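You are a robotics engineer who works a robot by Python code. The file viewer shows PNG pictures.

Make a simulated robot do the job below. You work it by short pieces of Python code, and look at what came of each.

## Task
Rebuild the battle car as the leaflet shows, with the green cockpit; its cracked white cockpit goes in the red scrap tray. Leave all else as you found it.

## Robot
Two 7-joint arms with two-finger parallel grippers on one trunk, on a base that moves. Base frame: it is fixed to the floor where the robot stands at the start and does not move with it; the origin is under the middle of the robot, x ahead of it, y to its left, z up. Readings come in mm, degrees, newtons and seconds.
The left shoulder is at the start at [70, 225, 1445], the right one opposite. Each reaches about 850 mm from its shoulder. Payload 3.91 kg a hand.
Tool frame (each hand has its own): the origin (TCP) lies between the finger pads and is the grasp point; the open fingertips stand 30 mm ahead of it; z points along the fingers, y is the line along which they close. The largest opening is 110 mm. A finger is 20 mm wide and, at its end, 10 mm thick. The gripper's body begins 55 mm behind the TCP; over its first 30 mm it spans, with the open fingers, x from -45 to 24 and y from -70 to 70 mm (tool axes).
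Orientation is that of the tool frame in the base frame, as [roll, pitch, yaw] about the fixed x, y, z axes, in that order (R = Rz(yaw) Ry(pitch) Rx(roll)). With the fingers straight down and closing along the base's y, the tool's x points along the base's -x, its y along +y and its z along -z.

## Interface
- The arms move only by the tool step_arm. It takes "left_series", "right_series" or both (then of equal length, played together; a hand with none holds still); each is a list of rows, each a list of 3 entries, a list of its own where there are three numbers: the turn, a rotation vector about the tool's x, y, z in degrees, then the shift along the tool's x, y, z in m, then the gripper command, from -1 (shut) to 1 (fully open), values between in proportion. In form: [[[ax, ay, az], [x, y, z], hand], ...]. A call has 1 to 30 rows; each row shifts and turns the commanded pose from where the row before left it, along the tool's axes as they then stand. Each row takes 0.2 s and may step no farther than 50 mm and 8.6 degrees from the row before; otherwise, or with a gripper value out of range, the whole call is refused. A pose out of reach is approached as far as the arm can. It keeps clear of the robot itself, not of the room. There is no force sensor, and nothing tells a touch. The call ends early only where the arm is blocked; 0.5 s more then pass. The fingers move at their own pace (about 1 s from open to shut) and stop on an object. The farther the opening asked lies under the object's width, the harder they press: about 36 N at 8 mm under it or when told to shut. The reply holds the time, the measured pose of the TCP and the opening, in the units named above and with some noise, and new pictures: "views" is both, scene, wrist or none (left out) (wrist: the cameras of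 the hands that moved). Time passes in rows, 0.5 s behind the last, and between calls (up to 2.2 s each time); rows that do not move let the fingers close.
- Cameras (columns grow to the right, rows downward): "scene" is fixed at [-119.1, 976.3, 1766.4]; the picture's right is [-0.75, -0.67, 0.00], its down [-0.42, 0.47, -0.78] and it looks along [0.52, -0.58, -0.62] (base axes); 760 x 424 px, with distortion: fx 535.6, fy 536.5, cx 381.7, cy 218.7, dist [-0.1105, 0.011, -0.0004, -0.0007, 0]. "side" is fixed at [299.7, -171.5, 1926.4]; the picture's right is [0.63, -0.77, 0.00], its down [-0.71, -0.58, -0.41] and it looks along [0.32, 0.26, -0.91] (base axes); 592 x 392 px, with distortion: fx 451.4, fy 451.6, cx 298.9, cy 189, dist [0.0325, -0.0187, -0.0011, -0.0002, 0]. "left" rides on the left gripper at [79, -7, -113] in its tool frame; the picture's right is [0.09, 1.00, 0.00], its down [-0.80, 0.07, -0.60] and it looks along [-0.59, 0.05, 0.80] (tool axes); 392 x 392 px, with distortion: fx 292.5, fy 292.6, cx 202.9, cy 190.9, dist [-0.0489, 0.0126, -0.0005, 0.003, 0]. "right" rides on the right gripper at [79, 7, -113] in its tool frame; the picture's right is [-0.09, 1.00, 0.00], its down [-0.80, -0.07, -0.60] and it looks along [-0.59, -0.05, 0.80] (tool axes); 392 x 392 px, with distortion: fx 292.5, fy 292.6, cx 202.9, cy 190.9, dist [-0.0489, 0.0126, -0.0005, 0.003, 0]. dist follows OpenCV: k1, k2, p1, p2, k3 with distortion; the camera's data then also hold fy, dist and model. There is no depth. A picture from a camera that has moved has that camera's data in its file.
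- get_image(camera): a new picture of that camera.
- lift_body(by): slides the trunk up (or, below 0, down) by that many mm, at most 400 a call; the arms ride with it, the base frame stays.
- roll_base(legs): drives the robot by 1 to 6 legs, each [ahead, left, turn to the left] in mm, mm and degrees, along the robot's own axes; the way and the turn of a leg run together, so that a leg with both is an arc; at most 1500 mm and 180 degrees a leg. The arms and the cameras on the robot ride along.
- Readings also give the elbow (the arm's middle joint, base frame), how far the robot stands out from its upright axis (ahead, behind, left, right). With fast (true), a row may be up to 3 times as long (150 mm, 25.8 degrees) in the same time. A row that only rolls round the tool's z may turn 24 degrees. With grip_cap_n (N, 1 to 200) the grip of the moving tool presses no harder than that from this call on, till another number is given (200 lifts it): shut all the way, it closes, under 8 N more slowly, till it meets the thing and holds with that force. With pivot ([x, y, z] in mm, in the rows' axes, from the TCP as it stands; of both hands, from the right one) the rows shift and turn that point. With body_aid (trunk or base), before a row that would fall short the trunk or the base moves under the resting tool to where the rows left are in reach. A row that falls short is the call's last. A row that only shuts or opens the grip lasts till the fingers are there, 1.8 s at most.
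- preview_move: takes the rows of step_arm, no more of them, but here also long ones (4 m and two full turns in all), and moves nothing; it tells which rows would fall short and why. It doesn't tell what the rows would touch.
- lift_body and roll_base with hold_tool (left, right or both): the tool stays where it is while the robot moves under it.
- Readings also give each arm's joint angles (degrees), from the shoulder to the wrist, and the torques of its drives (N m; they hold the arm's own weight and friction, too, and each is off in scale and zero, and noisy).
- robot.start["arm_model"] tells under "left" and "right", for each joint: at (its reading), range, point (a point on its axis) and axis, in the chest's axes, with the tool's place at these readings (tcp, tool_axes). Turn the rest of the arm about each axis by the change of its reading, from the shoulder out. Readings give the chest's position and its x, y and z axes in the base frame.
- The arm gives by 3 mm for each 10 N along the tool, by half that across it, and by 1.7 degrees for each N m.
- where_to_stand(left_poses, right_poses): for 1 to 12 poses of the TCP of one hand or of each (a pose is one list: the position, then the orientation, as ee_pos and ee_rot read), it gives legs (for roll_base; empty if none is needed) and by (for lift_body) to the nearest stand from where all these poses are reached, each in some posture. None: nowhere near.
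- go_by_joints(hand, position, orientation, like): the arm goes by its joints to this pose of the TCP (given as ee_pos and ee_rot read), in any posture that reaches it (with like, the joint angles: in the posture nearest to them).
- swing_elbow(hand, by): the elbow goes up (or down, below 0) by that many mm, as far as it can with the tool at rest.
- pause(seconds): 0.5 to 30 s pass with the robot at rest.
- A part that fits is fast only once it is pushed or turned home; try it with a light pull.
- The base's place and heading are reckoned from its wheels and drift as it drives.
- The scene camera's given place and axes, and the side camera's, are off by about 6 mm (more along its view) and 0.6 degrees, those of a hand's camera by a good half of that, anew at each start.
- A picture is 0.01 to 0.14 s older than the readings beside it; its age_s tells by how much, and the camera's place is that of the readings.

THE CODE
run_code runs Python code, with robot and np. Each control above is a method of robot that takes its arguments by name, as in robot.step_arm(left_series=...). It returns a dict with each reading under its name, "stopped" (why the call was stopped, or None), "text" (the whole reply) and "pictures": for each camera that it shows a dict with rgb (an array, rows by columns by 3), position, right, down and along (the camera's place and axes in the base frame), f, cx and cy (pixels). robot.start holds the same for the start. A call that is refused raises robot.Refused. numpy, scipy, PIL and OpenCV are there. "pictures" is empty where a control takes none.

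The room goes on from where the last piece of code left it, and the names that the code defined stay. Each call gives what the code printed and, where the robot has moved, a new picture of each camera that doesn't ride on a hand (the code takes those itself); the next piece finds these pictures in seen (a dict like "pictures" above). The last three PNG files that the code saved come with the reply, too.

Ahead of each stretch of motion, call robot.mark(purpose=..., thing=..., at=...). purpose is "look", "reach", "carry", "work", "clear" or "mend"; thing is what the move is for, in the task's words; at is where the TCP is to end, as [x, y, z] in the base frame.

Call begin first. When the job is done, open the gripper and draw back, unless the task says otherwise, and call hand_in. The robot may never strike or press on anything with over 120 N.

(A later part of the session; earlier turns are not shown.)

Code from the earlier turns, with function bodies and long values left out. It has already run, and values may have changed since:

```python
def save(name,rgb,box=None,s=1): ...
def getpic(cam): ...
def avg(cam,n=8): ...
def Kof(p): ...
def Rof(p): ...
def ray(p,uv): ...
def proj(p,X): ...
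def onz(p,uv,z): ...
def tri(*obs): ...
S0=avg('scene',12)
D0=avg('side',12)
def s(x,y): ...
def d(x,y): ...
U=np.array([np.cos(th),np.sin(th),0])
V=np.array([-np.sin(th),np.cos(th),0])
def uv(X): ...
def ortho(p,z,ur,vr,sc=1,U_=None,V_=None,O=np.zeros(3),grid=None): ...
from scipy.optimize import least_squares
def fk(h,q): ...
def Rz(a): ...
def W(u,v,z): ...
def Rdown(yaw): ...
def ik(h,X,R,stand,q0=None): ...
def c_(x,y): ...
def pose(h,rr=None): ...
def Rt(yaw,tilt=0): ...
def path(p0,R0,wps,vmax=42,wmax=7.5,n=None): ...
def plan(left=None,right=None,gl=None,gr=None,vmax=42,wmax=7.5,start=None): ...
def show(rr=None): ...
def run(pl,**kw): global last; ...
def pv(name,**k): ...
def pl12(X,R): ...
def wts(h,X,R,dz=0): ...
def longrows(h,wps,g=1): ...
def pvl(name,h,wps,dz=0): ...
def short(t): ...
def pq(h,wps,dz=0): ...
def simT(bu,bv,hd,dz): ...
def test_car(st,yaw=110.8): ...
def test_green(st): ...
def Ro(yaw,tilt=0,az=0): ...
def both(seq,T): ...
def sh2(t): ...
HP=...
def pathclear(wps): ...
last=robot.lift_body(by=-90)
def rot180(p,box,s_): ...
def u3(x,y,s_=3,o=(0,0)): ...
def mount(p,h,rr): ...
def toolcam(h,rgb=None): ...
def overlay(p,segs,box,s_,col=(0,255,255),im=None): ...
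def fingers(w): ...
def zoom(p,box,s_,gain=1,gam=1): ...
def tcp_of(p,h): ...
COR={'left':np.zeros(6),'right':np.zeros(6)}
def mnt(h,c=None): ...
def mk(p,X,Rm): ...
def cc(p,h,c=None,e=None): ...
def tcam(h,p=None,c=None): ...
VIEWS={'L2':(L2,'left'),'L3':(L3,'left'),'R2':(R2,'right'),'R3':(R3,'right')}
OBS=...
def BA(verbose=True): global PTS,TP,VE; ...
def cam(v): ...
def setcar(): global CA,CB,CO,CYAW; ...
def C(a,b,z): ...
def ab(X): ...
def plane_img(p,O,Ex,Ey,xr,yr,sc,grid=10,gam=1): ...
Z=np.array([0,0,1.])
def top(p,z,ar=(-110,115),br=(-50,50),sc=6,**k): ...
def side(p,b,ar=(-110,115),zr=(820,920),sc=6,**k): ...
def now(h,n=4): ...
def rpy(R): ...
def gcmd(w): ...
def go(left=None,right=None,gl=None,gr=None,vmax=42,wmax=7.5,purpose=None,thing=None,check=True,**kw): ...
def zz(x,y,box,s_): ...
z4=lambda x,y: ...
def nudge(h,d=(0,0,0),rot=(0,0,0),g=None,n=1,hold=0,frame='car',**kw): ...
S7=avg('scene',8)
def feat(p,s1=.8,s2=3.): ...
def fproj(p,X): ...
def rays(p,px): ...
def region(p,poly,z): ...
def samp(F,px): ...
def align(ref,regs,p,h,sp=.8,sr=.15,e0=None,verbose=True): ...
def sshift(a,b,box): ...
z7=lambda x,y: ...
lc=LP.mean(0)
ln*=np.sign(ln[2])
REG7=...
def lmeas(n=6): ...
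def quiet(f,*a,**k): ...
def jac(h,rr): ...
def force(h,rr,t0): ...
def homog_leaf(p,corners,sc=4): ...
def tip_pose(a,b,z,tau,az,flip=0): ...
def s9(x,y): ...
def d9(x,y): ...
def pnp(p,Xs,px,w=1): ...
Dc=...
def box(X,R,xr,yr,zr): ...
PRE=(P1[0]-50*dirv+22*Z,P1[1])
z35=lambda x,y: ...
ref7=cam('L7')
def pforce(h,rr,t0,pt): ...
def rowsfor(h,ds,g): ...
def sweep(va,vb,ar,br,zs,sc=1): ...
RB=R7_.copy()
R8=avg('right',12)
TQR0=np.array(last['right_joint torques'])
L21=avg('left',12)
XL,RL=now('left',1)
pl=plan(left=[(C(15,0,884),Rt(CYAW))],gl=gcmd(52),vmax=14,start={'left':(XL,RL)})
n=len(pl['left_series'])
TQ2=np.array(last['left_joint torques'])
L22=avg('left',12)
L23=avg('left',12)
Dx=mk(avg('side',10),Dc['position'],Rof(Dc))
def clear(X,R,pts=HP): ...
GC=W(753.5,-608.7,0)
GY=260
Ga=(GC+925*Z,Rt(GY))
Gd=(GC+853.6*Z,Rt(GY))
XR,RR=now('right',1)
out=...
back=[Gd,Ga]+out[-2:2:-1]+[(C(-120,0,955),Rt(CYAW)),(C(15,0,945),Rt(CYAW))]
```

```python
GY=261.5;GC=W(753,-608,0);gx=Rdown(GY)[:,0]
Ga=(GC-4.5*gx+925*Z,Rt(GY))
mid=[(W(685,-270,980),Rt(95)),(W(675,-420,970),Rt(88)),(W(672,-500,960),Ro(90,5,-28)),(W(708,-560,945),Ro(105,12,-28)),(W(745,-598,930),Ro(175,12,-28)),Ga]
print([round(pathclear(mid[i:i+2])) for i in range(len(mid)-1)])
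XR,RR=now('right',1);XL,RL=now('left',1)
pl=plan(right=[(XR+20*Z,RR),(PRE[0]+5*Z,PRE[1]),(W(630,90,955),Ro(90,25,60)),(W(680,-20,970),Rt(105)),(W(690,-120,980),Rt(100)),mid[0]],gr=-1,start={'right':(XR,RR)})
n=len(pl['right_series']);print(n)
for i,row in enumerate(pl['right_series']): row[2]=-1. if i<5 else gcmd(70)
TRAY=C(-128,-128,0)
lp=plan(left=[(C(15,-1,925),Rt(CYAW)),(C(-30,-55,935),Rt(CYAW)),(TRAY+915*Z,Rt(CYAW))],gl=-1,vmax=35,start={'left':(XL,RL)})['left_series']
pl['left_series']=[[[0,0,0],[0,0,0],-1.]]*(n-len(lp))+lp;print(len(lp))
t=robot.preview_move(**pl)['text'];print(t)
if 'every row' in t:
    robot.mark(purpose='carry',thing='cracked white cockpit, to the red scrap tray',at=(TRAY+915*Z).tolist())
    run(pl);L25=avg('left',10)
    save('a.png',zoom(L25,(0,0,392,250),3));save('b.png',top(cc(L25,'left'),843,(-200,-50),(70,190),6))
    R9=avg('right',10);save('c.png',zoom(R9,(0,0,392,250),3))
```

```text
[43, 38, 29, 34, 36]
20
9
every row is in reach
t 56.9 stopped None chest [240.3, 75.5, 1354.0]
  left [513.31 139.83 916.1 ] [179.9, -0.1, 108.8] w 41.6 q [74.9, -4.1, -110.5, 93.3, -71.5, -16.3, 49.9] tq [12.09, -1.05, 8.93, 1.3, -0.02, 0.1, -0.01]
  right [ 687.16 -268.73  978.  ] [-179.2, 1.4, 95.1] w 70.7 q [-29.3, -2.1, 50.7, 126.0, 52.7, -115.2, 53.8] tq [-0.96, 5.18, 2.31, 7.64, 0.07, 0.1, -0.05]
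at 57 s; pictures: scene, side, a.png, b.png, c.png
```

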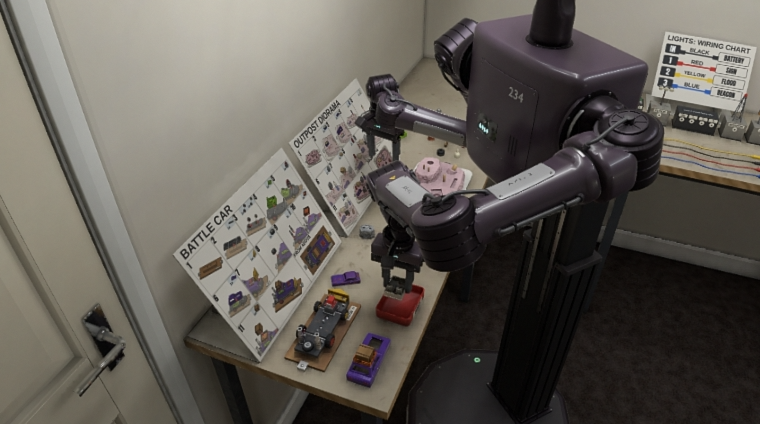

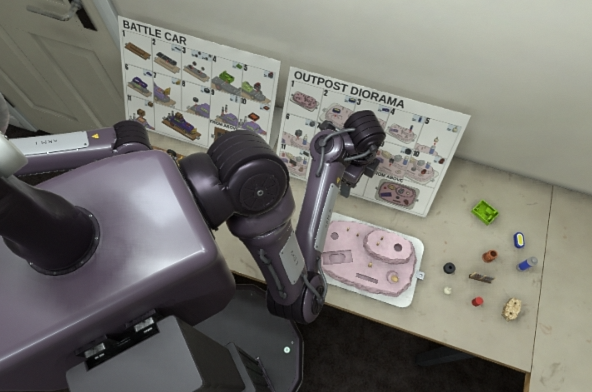

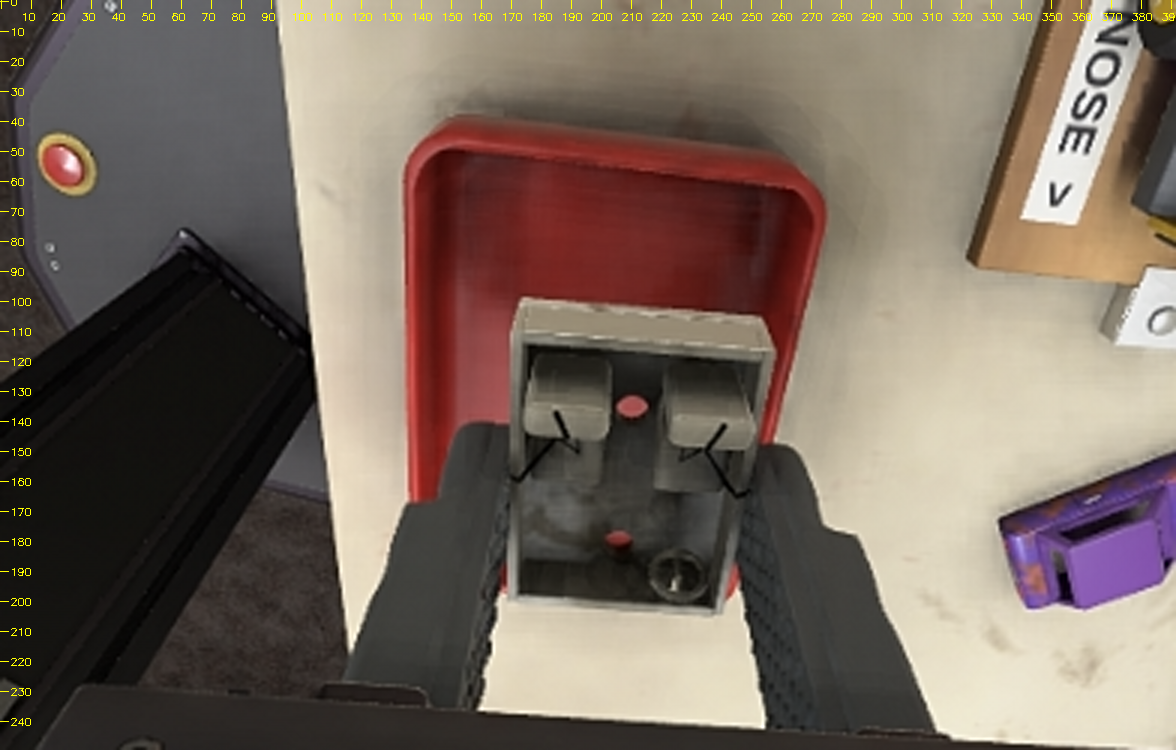

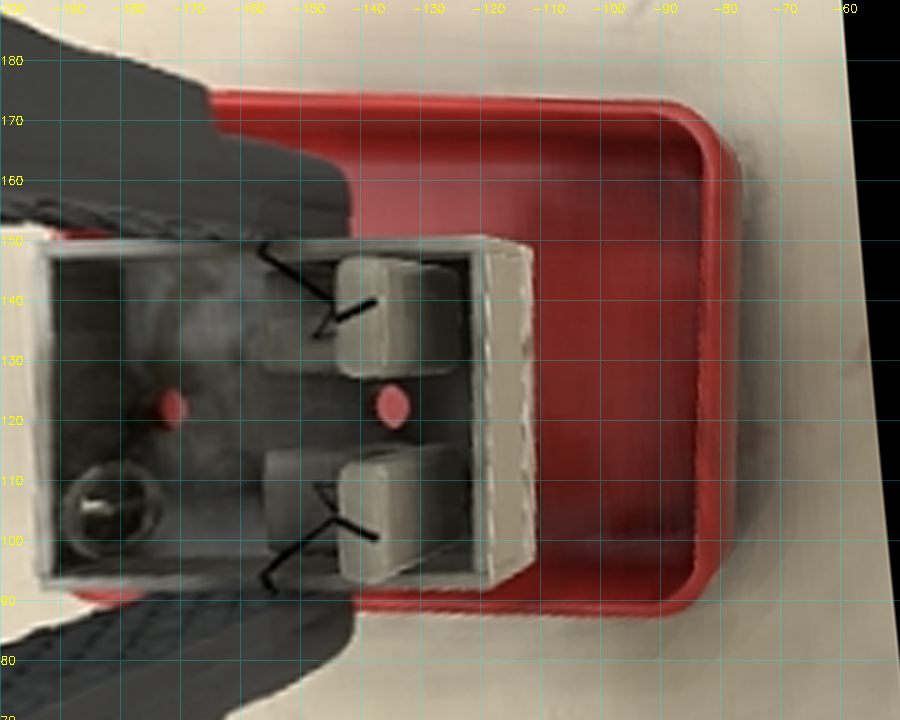

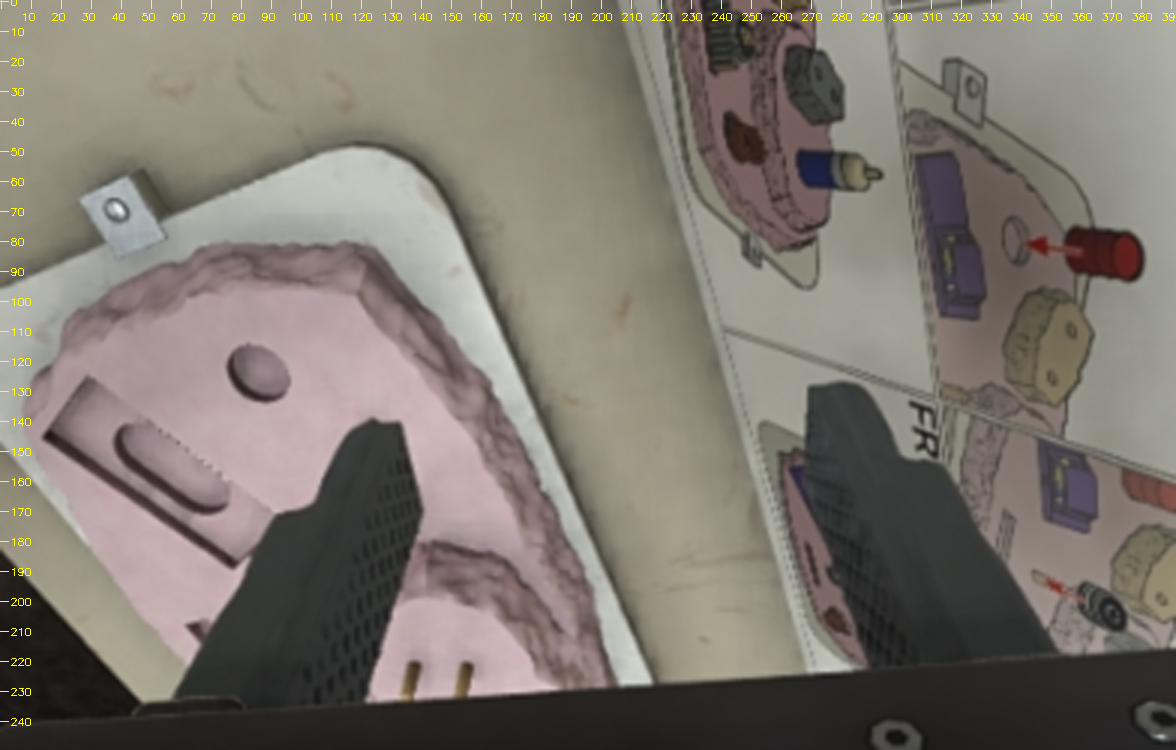

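```python
TQ3=np.array(last['left_joint torques'])
TRAY=C(-139,-131,0)
XR,RR=now('right',1);XL,RL=now('left',1)
pl=plan(right=mid[1:],gr=gcmd(66),wmax=8.3,vmax=46,start={'right':(XR,RR)});n=len(pl['right_series']);print(n)
if n>30:
    pl=plan(right=mid[1:-1]+[(GC-4.5*gx+927*Z,Ro(215,6,-28))],gr=gcmd(66),wmax=8.3,vmax=46,start={'right':(XR,RR)});n=len(pl['right_series']);print(n)
lp=plan(left=[(TRAY+890*Z,Rt(CYAW)),(TRAY+858*Z,Rt(CYAW))],gl=-1,vmax=14,start={'left':(XL,RL)})['left_series']
pl['left_series']=lp+[[[0,0,0],[0,0,0],-1.]]*(n-len(lp))
t=robot.preview_move(**pl)['text'];print(t)
if 'every row' in t:
    robot.mark(purpose='carry',thing='cracked white cockpit, into the red scrap tray',at=(TRAY+857*Z).tolist())
    run(pl);print(ab(now('left',1)[0]),force('left',last,TQ3))
    L26=avg('left',8);save('a.png',zoom(L26,(0,0,392,250),3))
    R10=avg('right',12);save('b.png',zoom(R10,(0,0,392,250),3.5))
```

```text
28
every row is in reach
t 63.6 stopped None chest [240.4, 72.9, 1356.2]
  left [507.98 130.31 857.8 ] [-179.8, 0.0, 108.3] w 41.6 q [69.3, -6.4, -116.7, 86.0, -64.4, -18.8, 44.8] tq [10.65, -2.19, 7.21, 1.49, 0.02, -0.1, 0.0]
  right [ 756.96 -603.97  929.9 ] [-180.0, 0.1, -98.3] w 66.3 q [-17.0, 40.2, 114.4, 45.8, -39.1, -88.5, -84.6] tq [-3.23, 16.16, 0.89, 8.49, -0.14, -0.13, -0.06]
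[-138.7 -130.8  856.9] [-2.8  -0.66 -5.43 -0.2   0.71 -0.01]
at 64 s; pictures: scene, side, a.png, b.png
```

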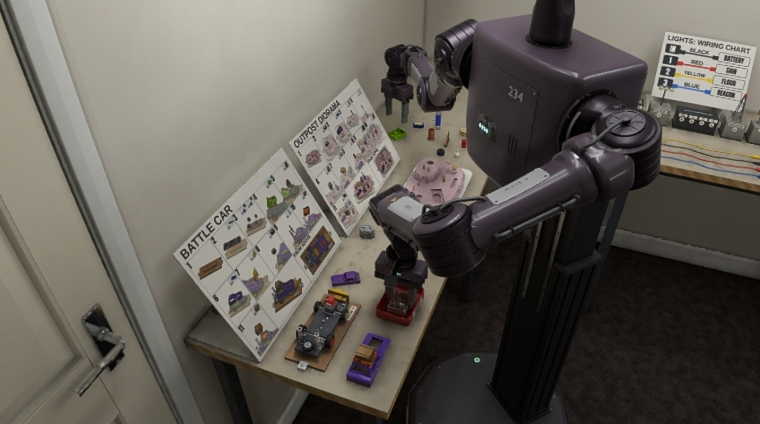

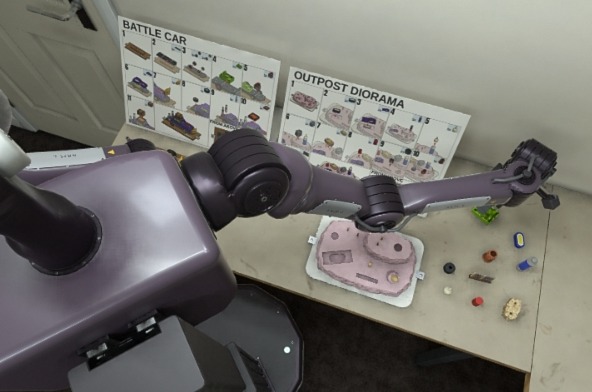

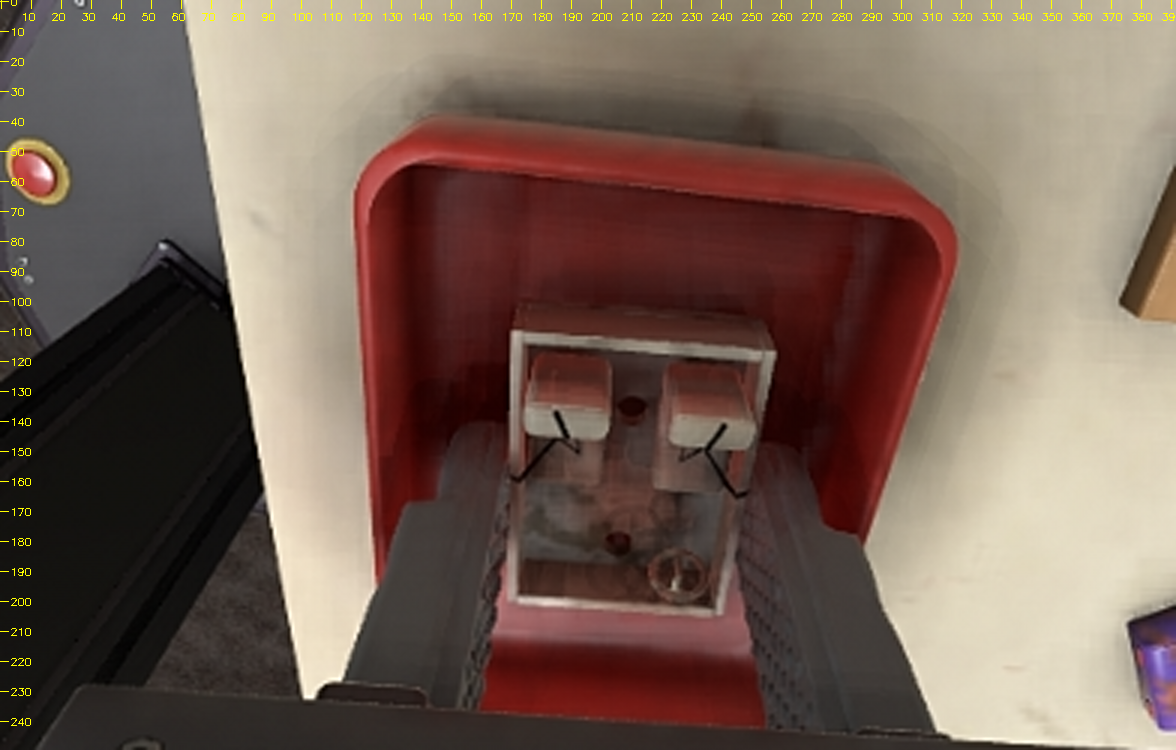

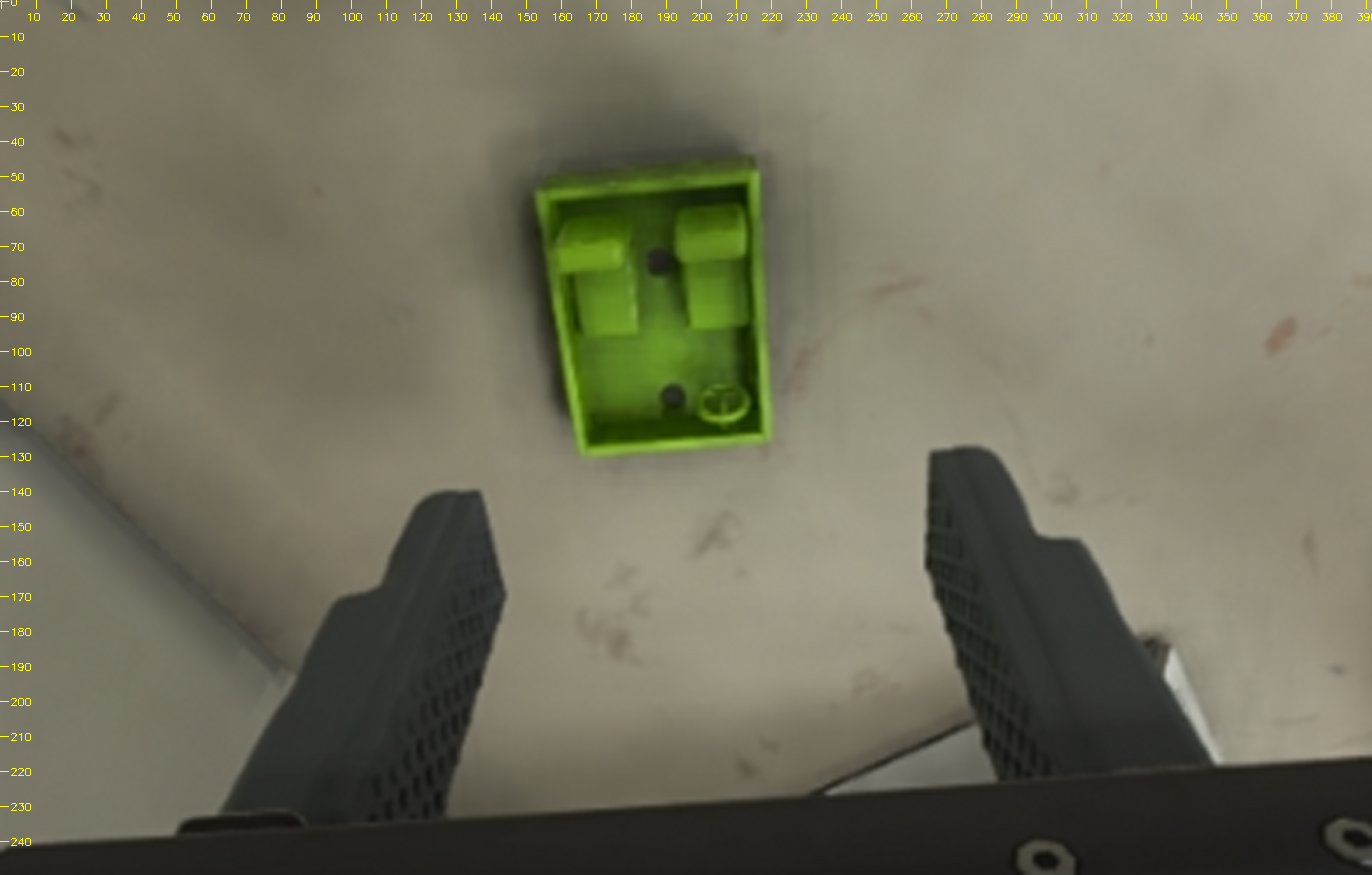

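```python
VIEWS.update(L21=(L21,'left'),L22=(L22,'left'),R8=(R8,'right'))
z8=lambda x,y:zz(x,y,(60,20),6)
OBS.update(ckRN={'L21':z7(384,443),'L22':z7(373,556),'R8':z8(322,437)},ckRF={'L21':z7(746,465),'L22':z7(808,584)},
 ckFF={'L21':z7(684,866),'L22':z7(724,1030),'R8':z8(783,427)},ckFN={'L21':z7(374,846),'L22':z7(365,1005),'R8':z8(581,622)},
 exhN2={'L21':z7(375,325),'L22':z7(353,450),'R8':z8(158,228)},exhF2={'L21':z7(811,359),'L22':z7(907,491),'R8':z8(373,59)},
 spare2={'L21':z7(591,185),'L22':z7(625,255),'R8':z8(316,299)},deckRN={'L21':z7(345,25),'L22':z7(327,57),'R8':z8(166,425)},deckRF={'L21':z7(842,67),'L22':z7(933,104)},
 pegR={'L21':z7(547,575),'R8':z8(520,451)},ckBotFN={'R8':z8(597,680),'L21':None},pegF2={'L21':z7(583,1183),'R8':z8(1138,729)})
del OBS['ckBotFN']
OBS['tabF']['R8']=z8(1240,1046);OBS['boardFF']['R8']=z8(1388,794);OBS['boardRN']['R8']=z8(83,558);OBS['boardFF']['L21']=z7(733,1164);OBS['boardFN']['L21']=z7(238,1136)
BA(False);setcar();print(COR,CYAW,uv(CO),{v:VE[v] for v in ('L21','L22','R8')})
for n in ('ckRN','ckRF','ckFF','ckFN','exhN','exhN2','exhF','exhF2','spare2','deckRN','deckRF','pegR'): print(n,ab(PTS[n]),[np.round(proj(cam(v),PTS[n])[0]-o,1).tolist() for v,o in OBS[n].items()])
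save('a.png',zoom(R10,(140,30,240,140),10))
save('b.png',top(cam('L21'),853,(-20,60),(-30,30),12))
```

```text
{'left': array([ 2.49, -2.22, -0.45,  0.25,  0.52,  0.19]), 'right': array([-3.8 ,  0.  ,  2.44, -0.16,  0.2 ,  0.16])} 108.43583800521782 [643.69 263.31   0.  ] {'L21': array([-0.31, -0.86,  0.15, -0.03,  0.04, -0.05]), 'L22': array([ 0.97,  0.27, -0.06, -0.03, -0.02, -0.  ]), 'R8': array([-0.6 , -0.27, -0.05, -0.03,  0.04,  0.05])}
ckRN [ 45.23 -20.23 865.74] [[0.1, -0.2], [0.3, 0.3], [-0.6, 0.3]]
ckRF [ 45.45  21.05 864.06] [[-0.1, 0.0], [0.1, -0.0]]
ckFF [ -7.81  21.58 865.94] [[-0.2, -0.0], [0.1, -0.0], [0.1, -0.1]]
ckFN [ -8.23 -19.87 865.6 ] [[0.0, -0.1], [0.2, 0.1], [-0.3, 0.2]]
exhN [ 63.57 -20.14 893.74] [[-0.5, -0.0], [-0.3, 0.2], [0.1, -0.2], [-0.3, -0.1], [0.1, -0.0]]
exhN2 [ 63.88 -19.71 893.65] [[-0.2, 0.2], [0.0, -0.2], [0.2, -0.2]]
exhF [ 63.84  19.39 893.67] [[-0.7, -0.0], [-0.2, 0.2], [0.5, -0.1], [-0.3, 0.6], [-0.0, -0.3], [0.3, -0.2]]
exhF2 [ 64.19  19.97 893.48] [[-0.0, 0.1], [-0.1, -0.1], [0.2, -0.1]]
spare2 [ 72.36   0.3  860.43] [[-0.0, 0.2], [0.1, -0.2], [-0.1, 0.1]]
deckRN [ 84.46 -27.08 849.21] [[0.1, 0.1], [0.0, -0.0], [-0.1, 0.1]]
deckRF [ 85.    27.04 848.15] [[0.2, -0.3], [-0.1, 0.2]]
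pegR [ 27.49   0.15 856.44] [[0.2, 0.1], [-0.3, 0.2]]
at 64 s; pictures: a.png, b.png
```

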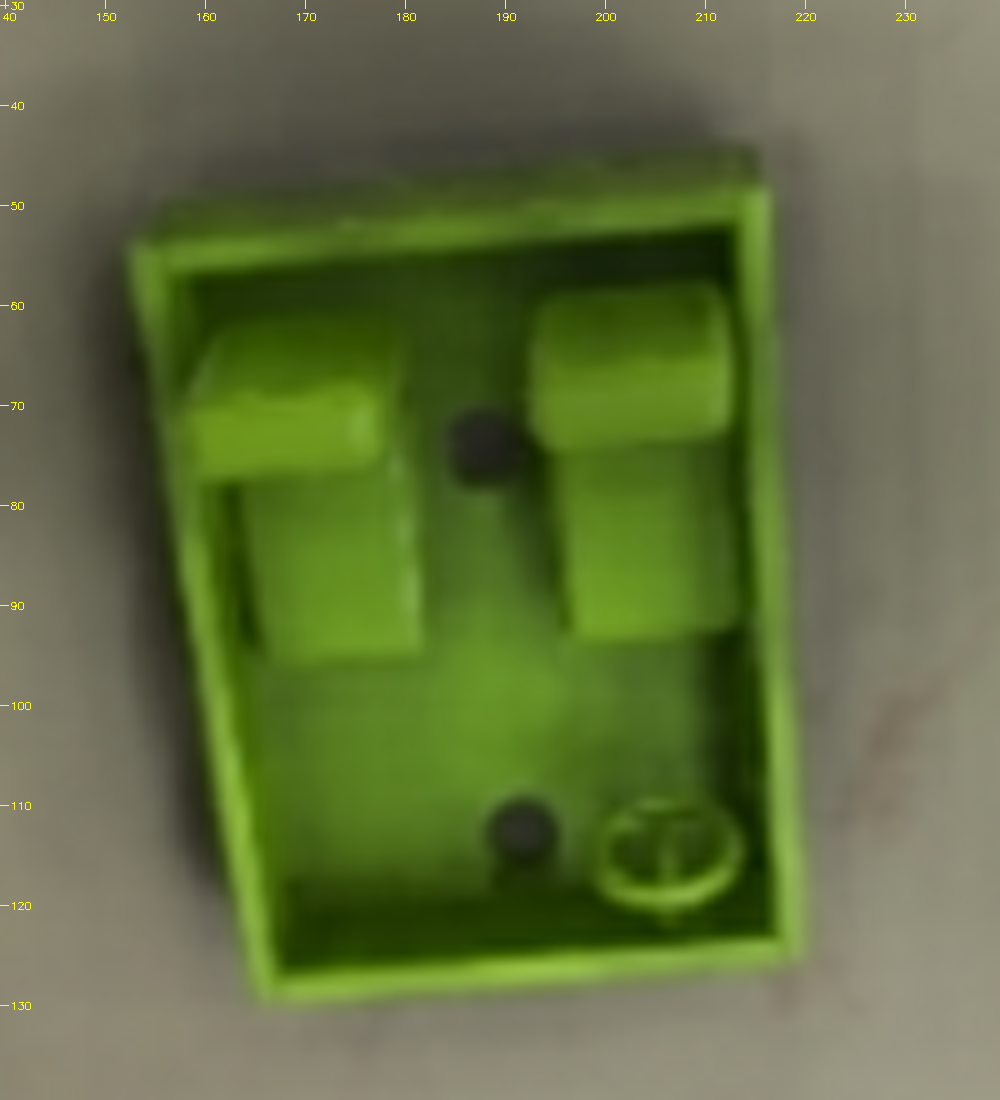

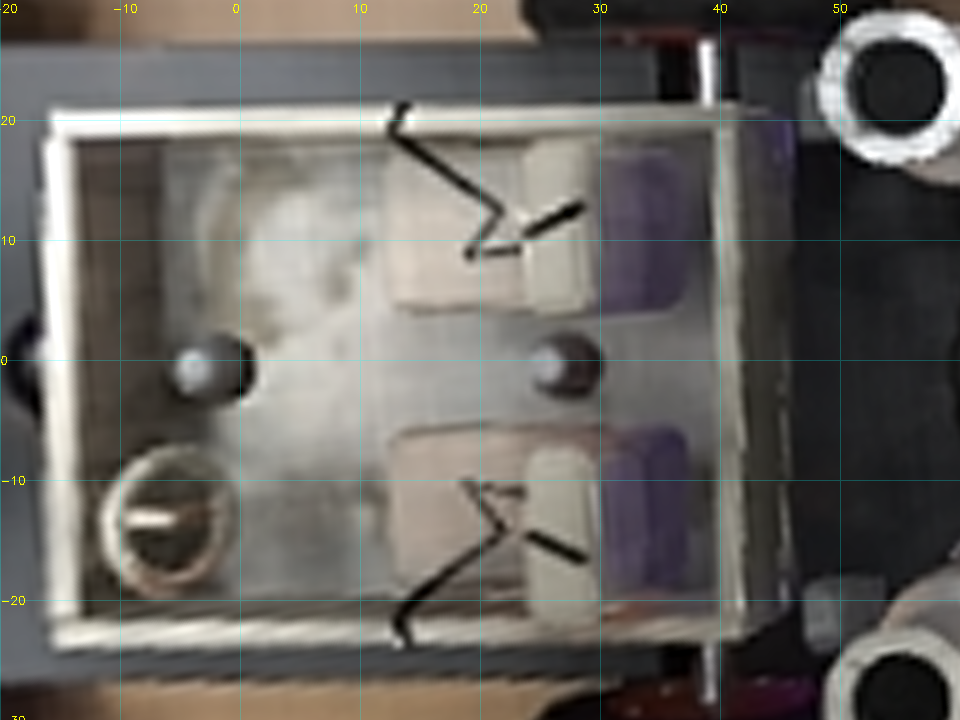

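```python
CK=np.array([[26.75,-20.8,0],[26.75,20.8,0],[-26.75,20.8,0],[-26.75,-20.8,0]])   # rim corners RN,RF,FF,FN in (a,b,z)
def ckpts(c,yaw,M=CK):
    a_=np.array([np.cos(np.radians(yaw)),np.sin(np.radians(yaw)),0]);b_=np.cross(a_,Z);return c+M[:,:1]*a_+M[:,1:2]*b_+M[:,2:]*Z
def fitck(cam_,px,x0):
    so=least_squares(lambda x:(proj(cam_,ckpts(x[:3],x[3]))-px).ravel(),x0);return so.x,so.fun
z10=lambda x,y:zz(x,y,(140,30),10)
gp,res=fitck(cc(R10,'right'),[z10(130,244),z10(770,187),z10(806,956),z10(255,1004)],[*(GC+837*Z),GY]);print(uv(gp[:3]),gp[3],res)
c10=cc(R10,'right');G2=np.mean([onz(c10,q,836.9) for q in [z10(130,244),z10(770,187),z10(806,956),z10(255,1004)]],0);print(uv(G2),uv(now('right',1)[0]))
```

```text
[ 759.3  -616.96  835.34] 261.08243942909036 [ 0.03  0.11 -0.07 -0.12  0.07  0.23 -0.02 -0.22]
[ 758.97 -617.33  836.9 ] [ 757.68 -602.96  929.12]
at 64 s; pictures: none, as the robot has not moved
```

```python
GY=261.1;gx=Rdown(GY)[:,0];GP=W(759.2,-617.1,0)-3.6*gx
retn=[(GP+925*Z,Rt(GY)),(W(745,-598,932),Ro(175,12,-28)),(W(708,-560,945),Ro(105,12,-28)),(W(672,-500,960),Ro(90,5,-28)),(W(675,-420,965),Rt(88)),(W(685,-270,970),Rt(95)),(W(690,-120,975),Rt(100)),(W(680,-20,965),Rt(105)),(C(-120,0,950),Rt(CYAW)),(C(15,0,925),Rt(CYAW)),(C(15,0,875),Rt(CYAW))]
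wr=[(GP+853*Z,Rt(GY))]+retn
for name,wait in (('at body',(C(45,-125,856),RB)),('above body',(C(45,-125,925),RB)),('aside',(C(100,-175,925),RB))):
    wl=[(TRAY+925*Z,Rt(CYAW)),(C(45,-125,925),RB)]+[wait]*(len(wr)-2)
    print(name,sh2(robot.preview_move(**longrows('right',wr,-1),**longrows('left',wl,0))['text']))
```

```text
at body every row is in reach
above body every row is in reach
aside every row is in reach
at 64 s; pictures: scene, side
```

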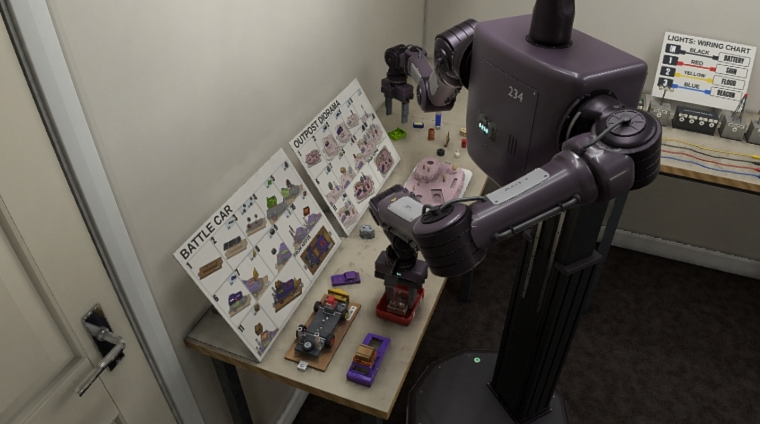

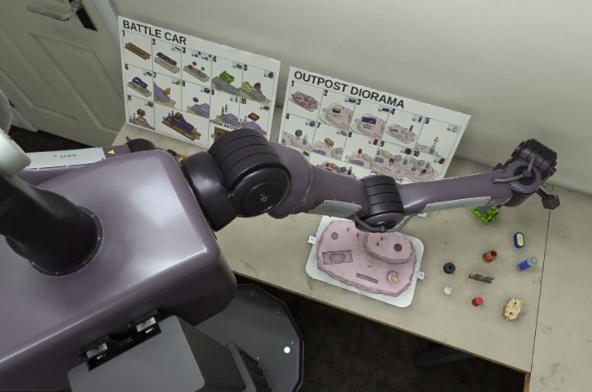

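```python
robot.mark(purpose='clear',thing='cracked white cockpit',at=(TRAY+920*Z).tolist())
quiet(nudge,'left',g=gcmd(48));print(last['left_width'])
XR,RR=now('right',1);XL,RL=now('left',1)
pl=plan(right=[(GP+895*Z,Rt(GY)),(GP+873*Z,Rt(GY))],gr=gcmd(58),left=[(np.r_[XL[:2],900],RL),(C(-110,-138,930),RB),(C(55,-160,935),RB)],gl=gcmd(48),start={'right':(XR,RR),'left':(XL,RL)})
for i,row in enumerate(pl['left_series']): row[2]=gcmd(48) if i<4 else gcmd(70)
t=robot.preview_move(**pl)['text'];print(len(pl['left_series']),t)
if 'every row' in t:
    robot.mark(purpose='reach',thing='green cockpit',at=(GP+873*Z).tolist())
    run(pl);R11=avg('right',12);print(uv(now('right',1)[0]),uv(GP),rpy(now('right',1)[1]))
    save('a.png',overlay(cc(R11,'right'),[ckpts(W(759.2,-617.1,836),GY)[[0,1,2,3,0]]],(130,60,270,200),8,im=zoom(R11,(130,60,270,200),8)))
    save('b.png',zoom(avg('scene',8),(275,250,440,400),6,1,.8))
```

```text
47.6
9 every row is in reach
t 68.5 stopped None chest [239.7, 75.2, 1353.8]
  left [485.04 326.75 936.3 ] [-179.6, 0.5, 109.4] w 69.6 q [83.4, 23.4, -111.8, 98.4, -66.6, -8.9, 27.1] tq [14.44, 0.17, 8.48, 0.95, -0.03, -0.06, 0.06]
  right [ 759.86 -613.52  872.  ] [-180.0, -0.1, -98.8] w 58.2 q [-22.5, 45.7, 109.6, 25.9, -29.1, -73.1, -90.5] tq [-4.31, 17.06, 0.7, 7.8, 0.08, 0.1, -0.07]
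[ 760.74 -612.75  871.32] [ 760.98 -613.97    0.  ] [-179.98    0.01  -98.8 ]
at 68 s; pictures: scene, side, a.png, b.png
```

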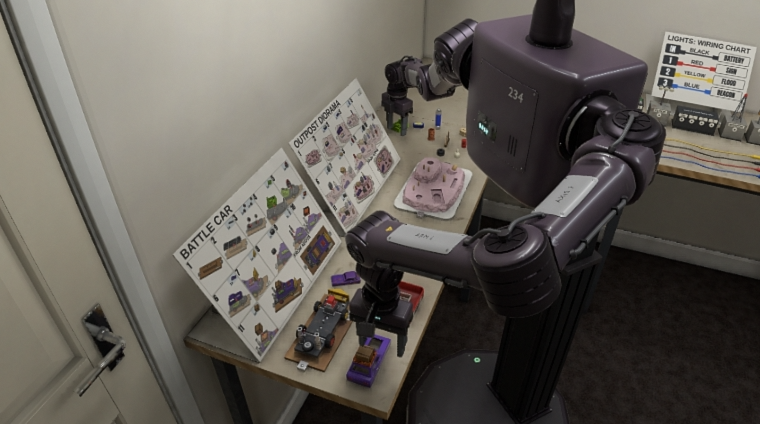

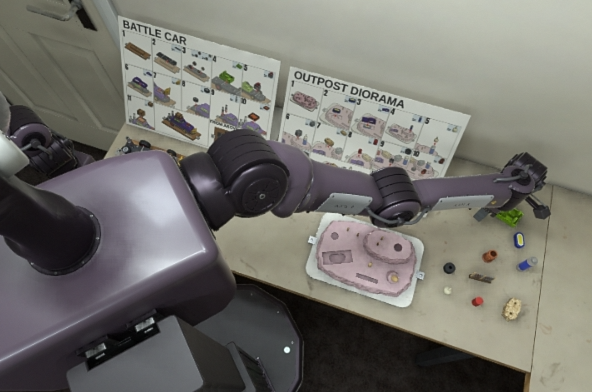

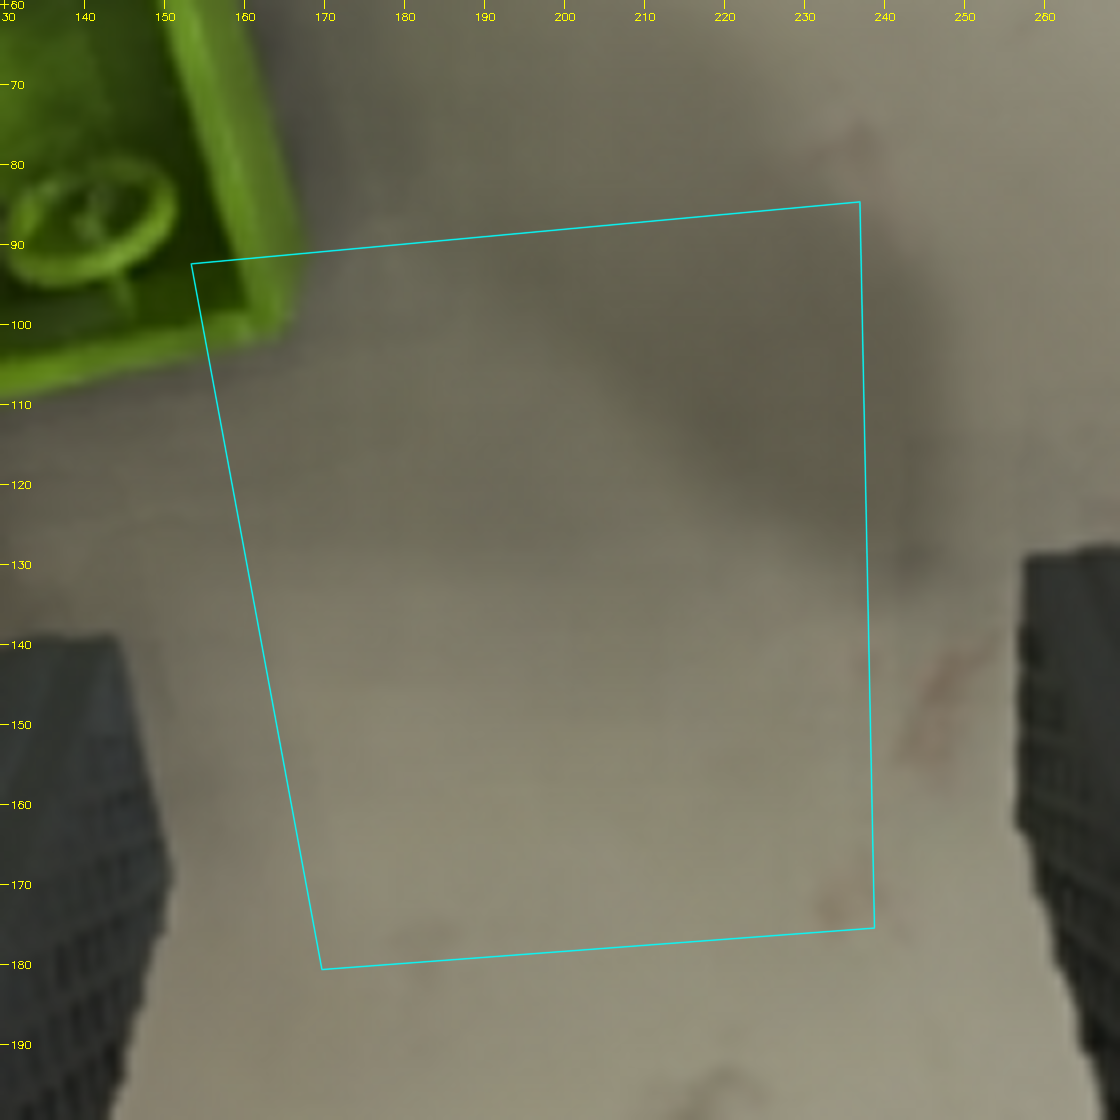

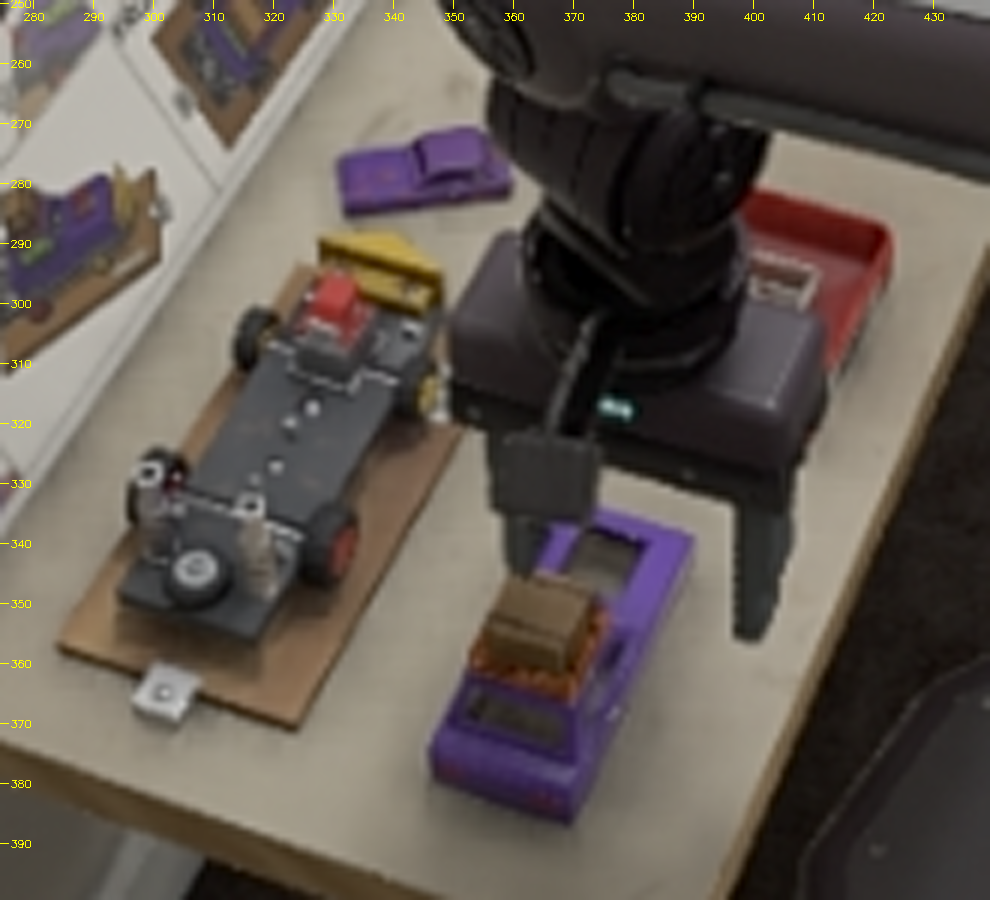

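```python
print(last['text'])
save('a.png',zoom(R11,(0,0,392,250),3.5))
Dx=avg('side',10)
save('b.png',np.hstack([zoom(D0,(430,150,560,330),5),zoom(Dx,(430,150,560,330),5)]))
save('c.png',np.hstack([zoom(S0,(370,80,490,170),6),zoom(avg('scene',10),(370,80,490,170),6)]))
print([np.round(r_[0]+r_[1],4).tolist() for r_ in pl['right_series']])
```

```text
t: 68.5
left_ee_pos: [337.4, 477.7, 936.3]
left_ee_rot: [-179.6, 0.5, 109.4]
left_width: 69.6
left_joint angles: [83.4, 23.4, -111.8, 98.4, -66.6, -8.9, 27.1]
left_joint torques: [14.44, 0.17, 8.48, 0.95, -0.03, -0.06, 0.06]
left_elbow: [78.7, 524.8, 1317.6]
right_ee_pos: [928.2, -303.7, 872.0]
right_ee_rot: [-180.0, -0.1, -98.8]
right_width: 58.2
right_joint angles: [-22.5, 45.7, 109.6, 25.9, -29.1, -73.1, -90.5]
right_joint torques: [-4.31, 17.06, 0.7, 7.8, 0.08, 0.1, -0.07]
right_elbow: [648.7, -117.3, 1175.4]
left joints allow a turn about the tool's z of: [220.0, -150.0]
right joints allow a turn about the tool's z of: [330.0, -90.0]
trunk travel left (down, up): [-850.0, 90.0]
robot x, y, heading: [236.8, 75.0, 66.5]
stands out: [489.0, 265.0, 396.0, 845.0]
chest position: [239.7, 75.2, 1353.8]
chest axes: [[0.4012, 0.916, -0.002], [-0.916, 0.4012, 0.0022], [0.0028, 0.0009, 1.0]]
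[[0.0068, 0.015, 0.0412, 0.001, -0.0011, 0.0026], [0.0147, 0.0322, 0.0882, 0.0021, -0.0021, 0.0056], [0.0195, 0.043, 0.1176, 0.0024, -0.0024, 0.0075], [0.0195, 0.043, 0.1176, 0.0017, -0.0018, 0.0076], [0.0195, 0.043, 0.1176, 0.0009, -0.0009, 0.0077], [0.007, 0.0154, 0.0422, 0.0001, -0.0001, 0.0079], [0.0, 0.0, 0.0, -0.0, -0.0, 0.008], [0.0, 0.0, 0.0, -0.0, -0.0, 0.0061], [0.0, 0.0, 0.0, -0.0, -0.0, 0.0029]]
at 68 s; pictures: a.png, b.png, c.png
```

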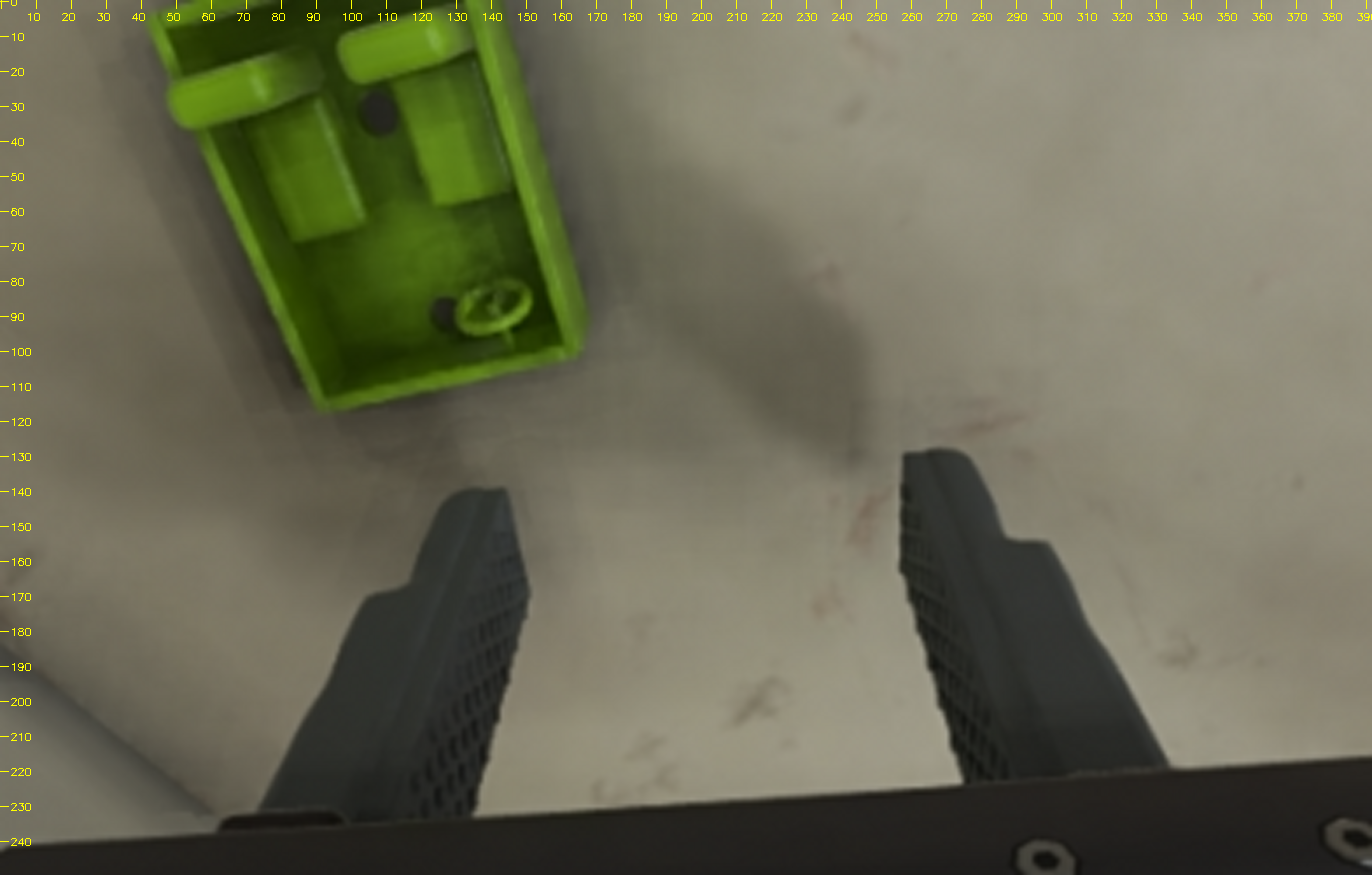

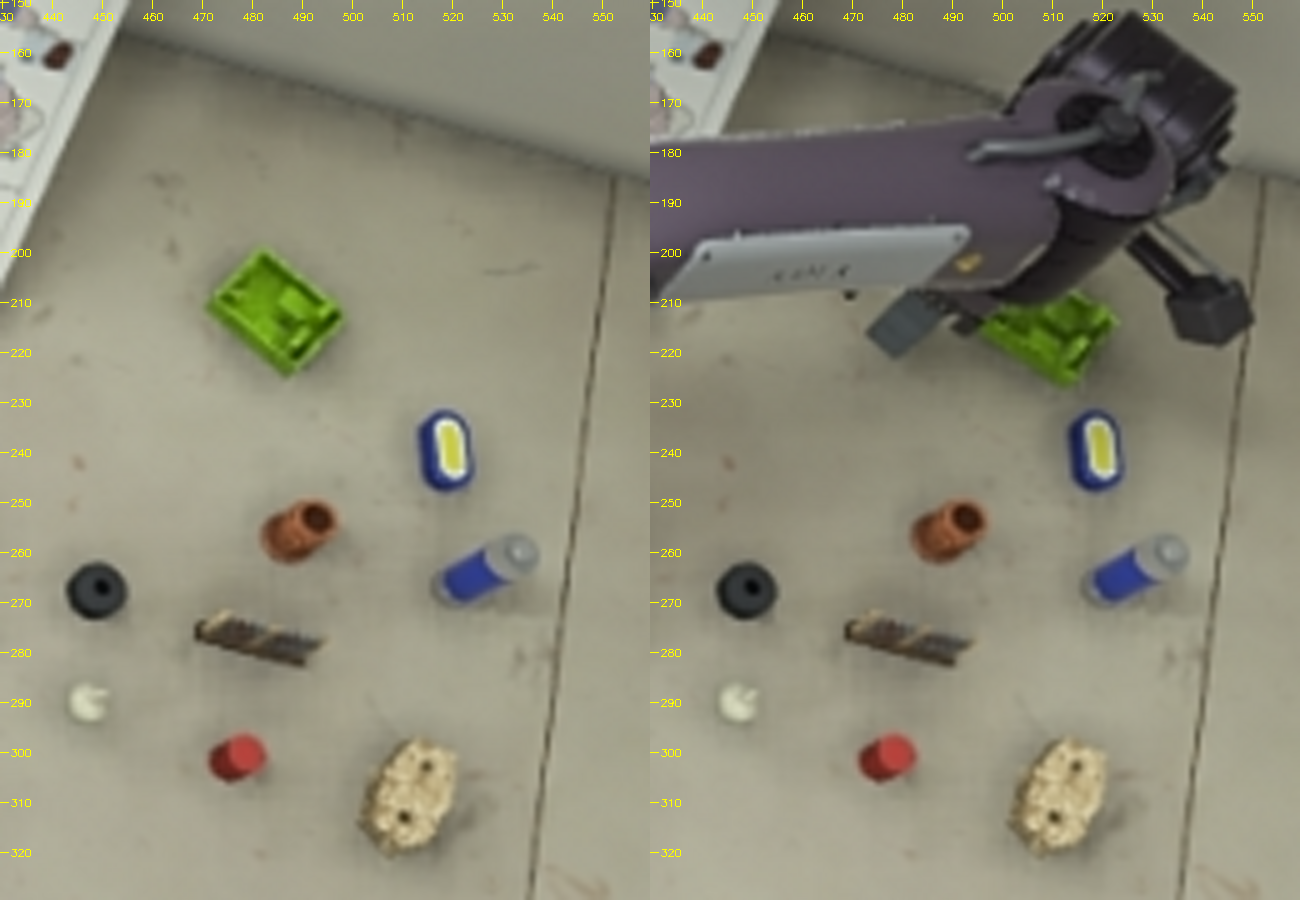

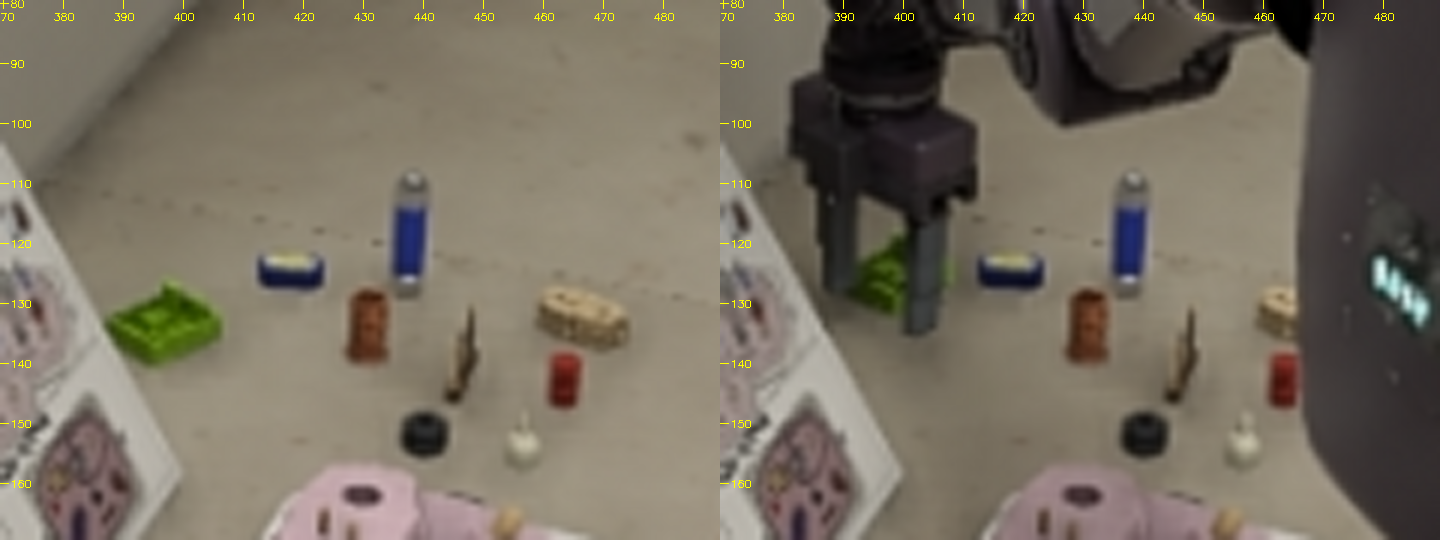

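```python
c11=cc(R11,'right')
M=np.array([[-26.75,20.8,0],[-26.75,-20.8,0],[8.9,0,-13.5],[-20.4,0,-13.5],[26.75,-20.8,0]])
px=[z35(569,356),z35(320,412),z35(377,113),z35(450,314),z35(149,17)]
so=least_squares(lambda x:(proj(c11,ckpts(np.r_[x[:2],835.8],x[2],M))-px).ravel(),[*W(775,-660,0)[:2],270]);g2=so.x;print(uv(np.r_[g2[:2],0]),g2[2],so.fun)
GY=g2[2];gx=Rdown(GY)[:,0];GP=np.r_[g2[:2],0]-3.6*gx
save('a.png',overlay(c11,[ckpts(np.r_[g2[:2],835.8],GY)[[0,1,2,3,0]]],(30,0,190,130),7))
XR,RR=now('right',1)
for dz in (0,40,70,100):
    print(dz,pq('right',[(XR+30*Z,RR),(GP+900*Z,Rt(GY)),(GP+850*Z,Rt(GY))],dz),ik('right',GP+853*Z,Rt(GY),(239.7,75.2,66.5,1354-dz),last['right_joint angles'])[:2])
```

```text
[ 770.79 -676.08    0.  ] 267.459830068413 [ 3.18  0.84 -1.24  0.83  0.84 -0.05 -0.13  0.83 -2.39 -1.13]
0 r2 the arm is stretched 26.0mm 3.0deg (array([ -25.12,   55.85,  119.37,    7.19,   -0.09,  -63.15, -126.85]), np.float64(37.536590622974266))
40 r2 the arm is stretched 11.0mm 1.0deg (array([ -28.06,   58.52,  121.84,    7.32,   -0.12,  -67.69, -126.82]), np.float64(22.743155503130797))
70 r3 the arm is stretched 48.0mm 0.0deg (array([ -30.55,   60.47,  123.98,    7.57,   -0.17,  -71.16, -126.79]), np.float64(12.913863916607156))
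100 r3 the arm is stretched 22.0mm 0.0deg (array([ -32.86,   62.01,  125.98,    8.67,   -0.35,  -74.99, -126.62]), np.float64(4.235071858615169))
at 68 s; pictures: scene, side, a.png
```

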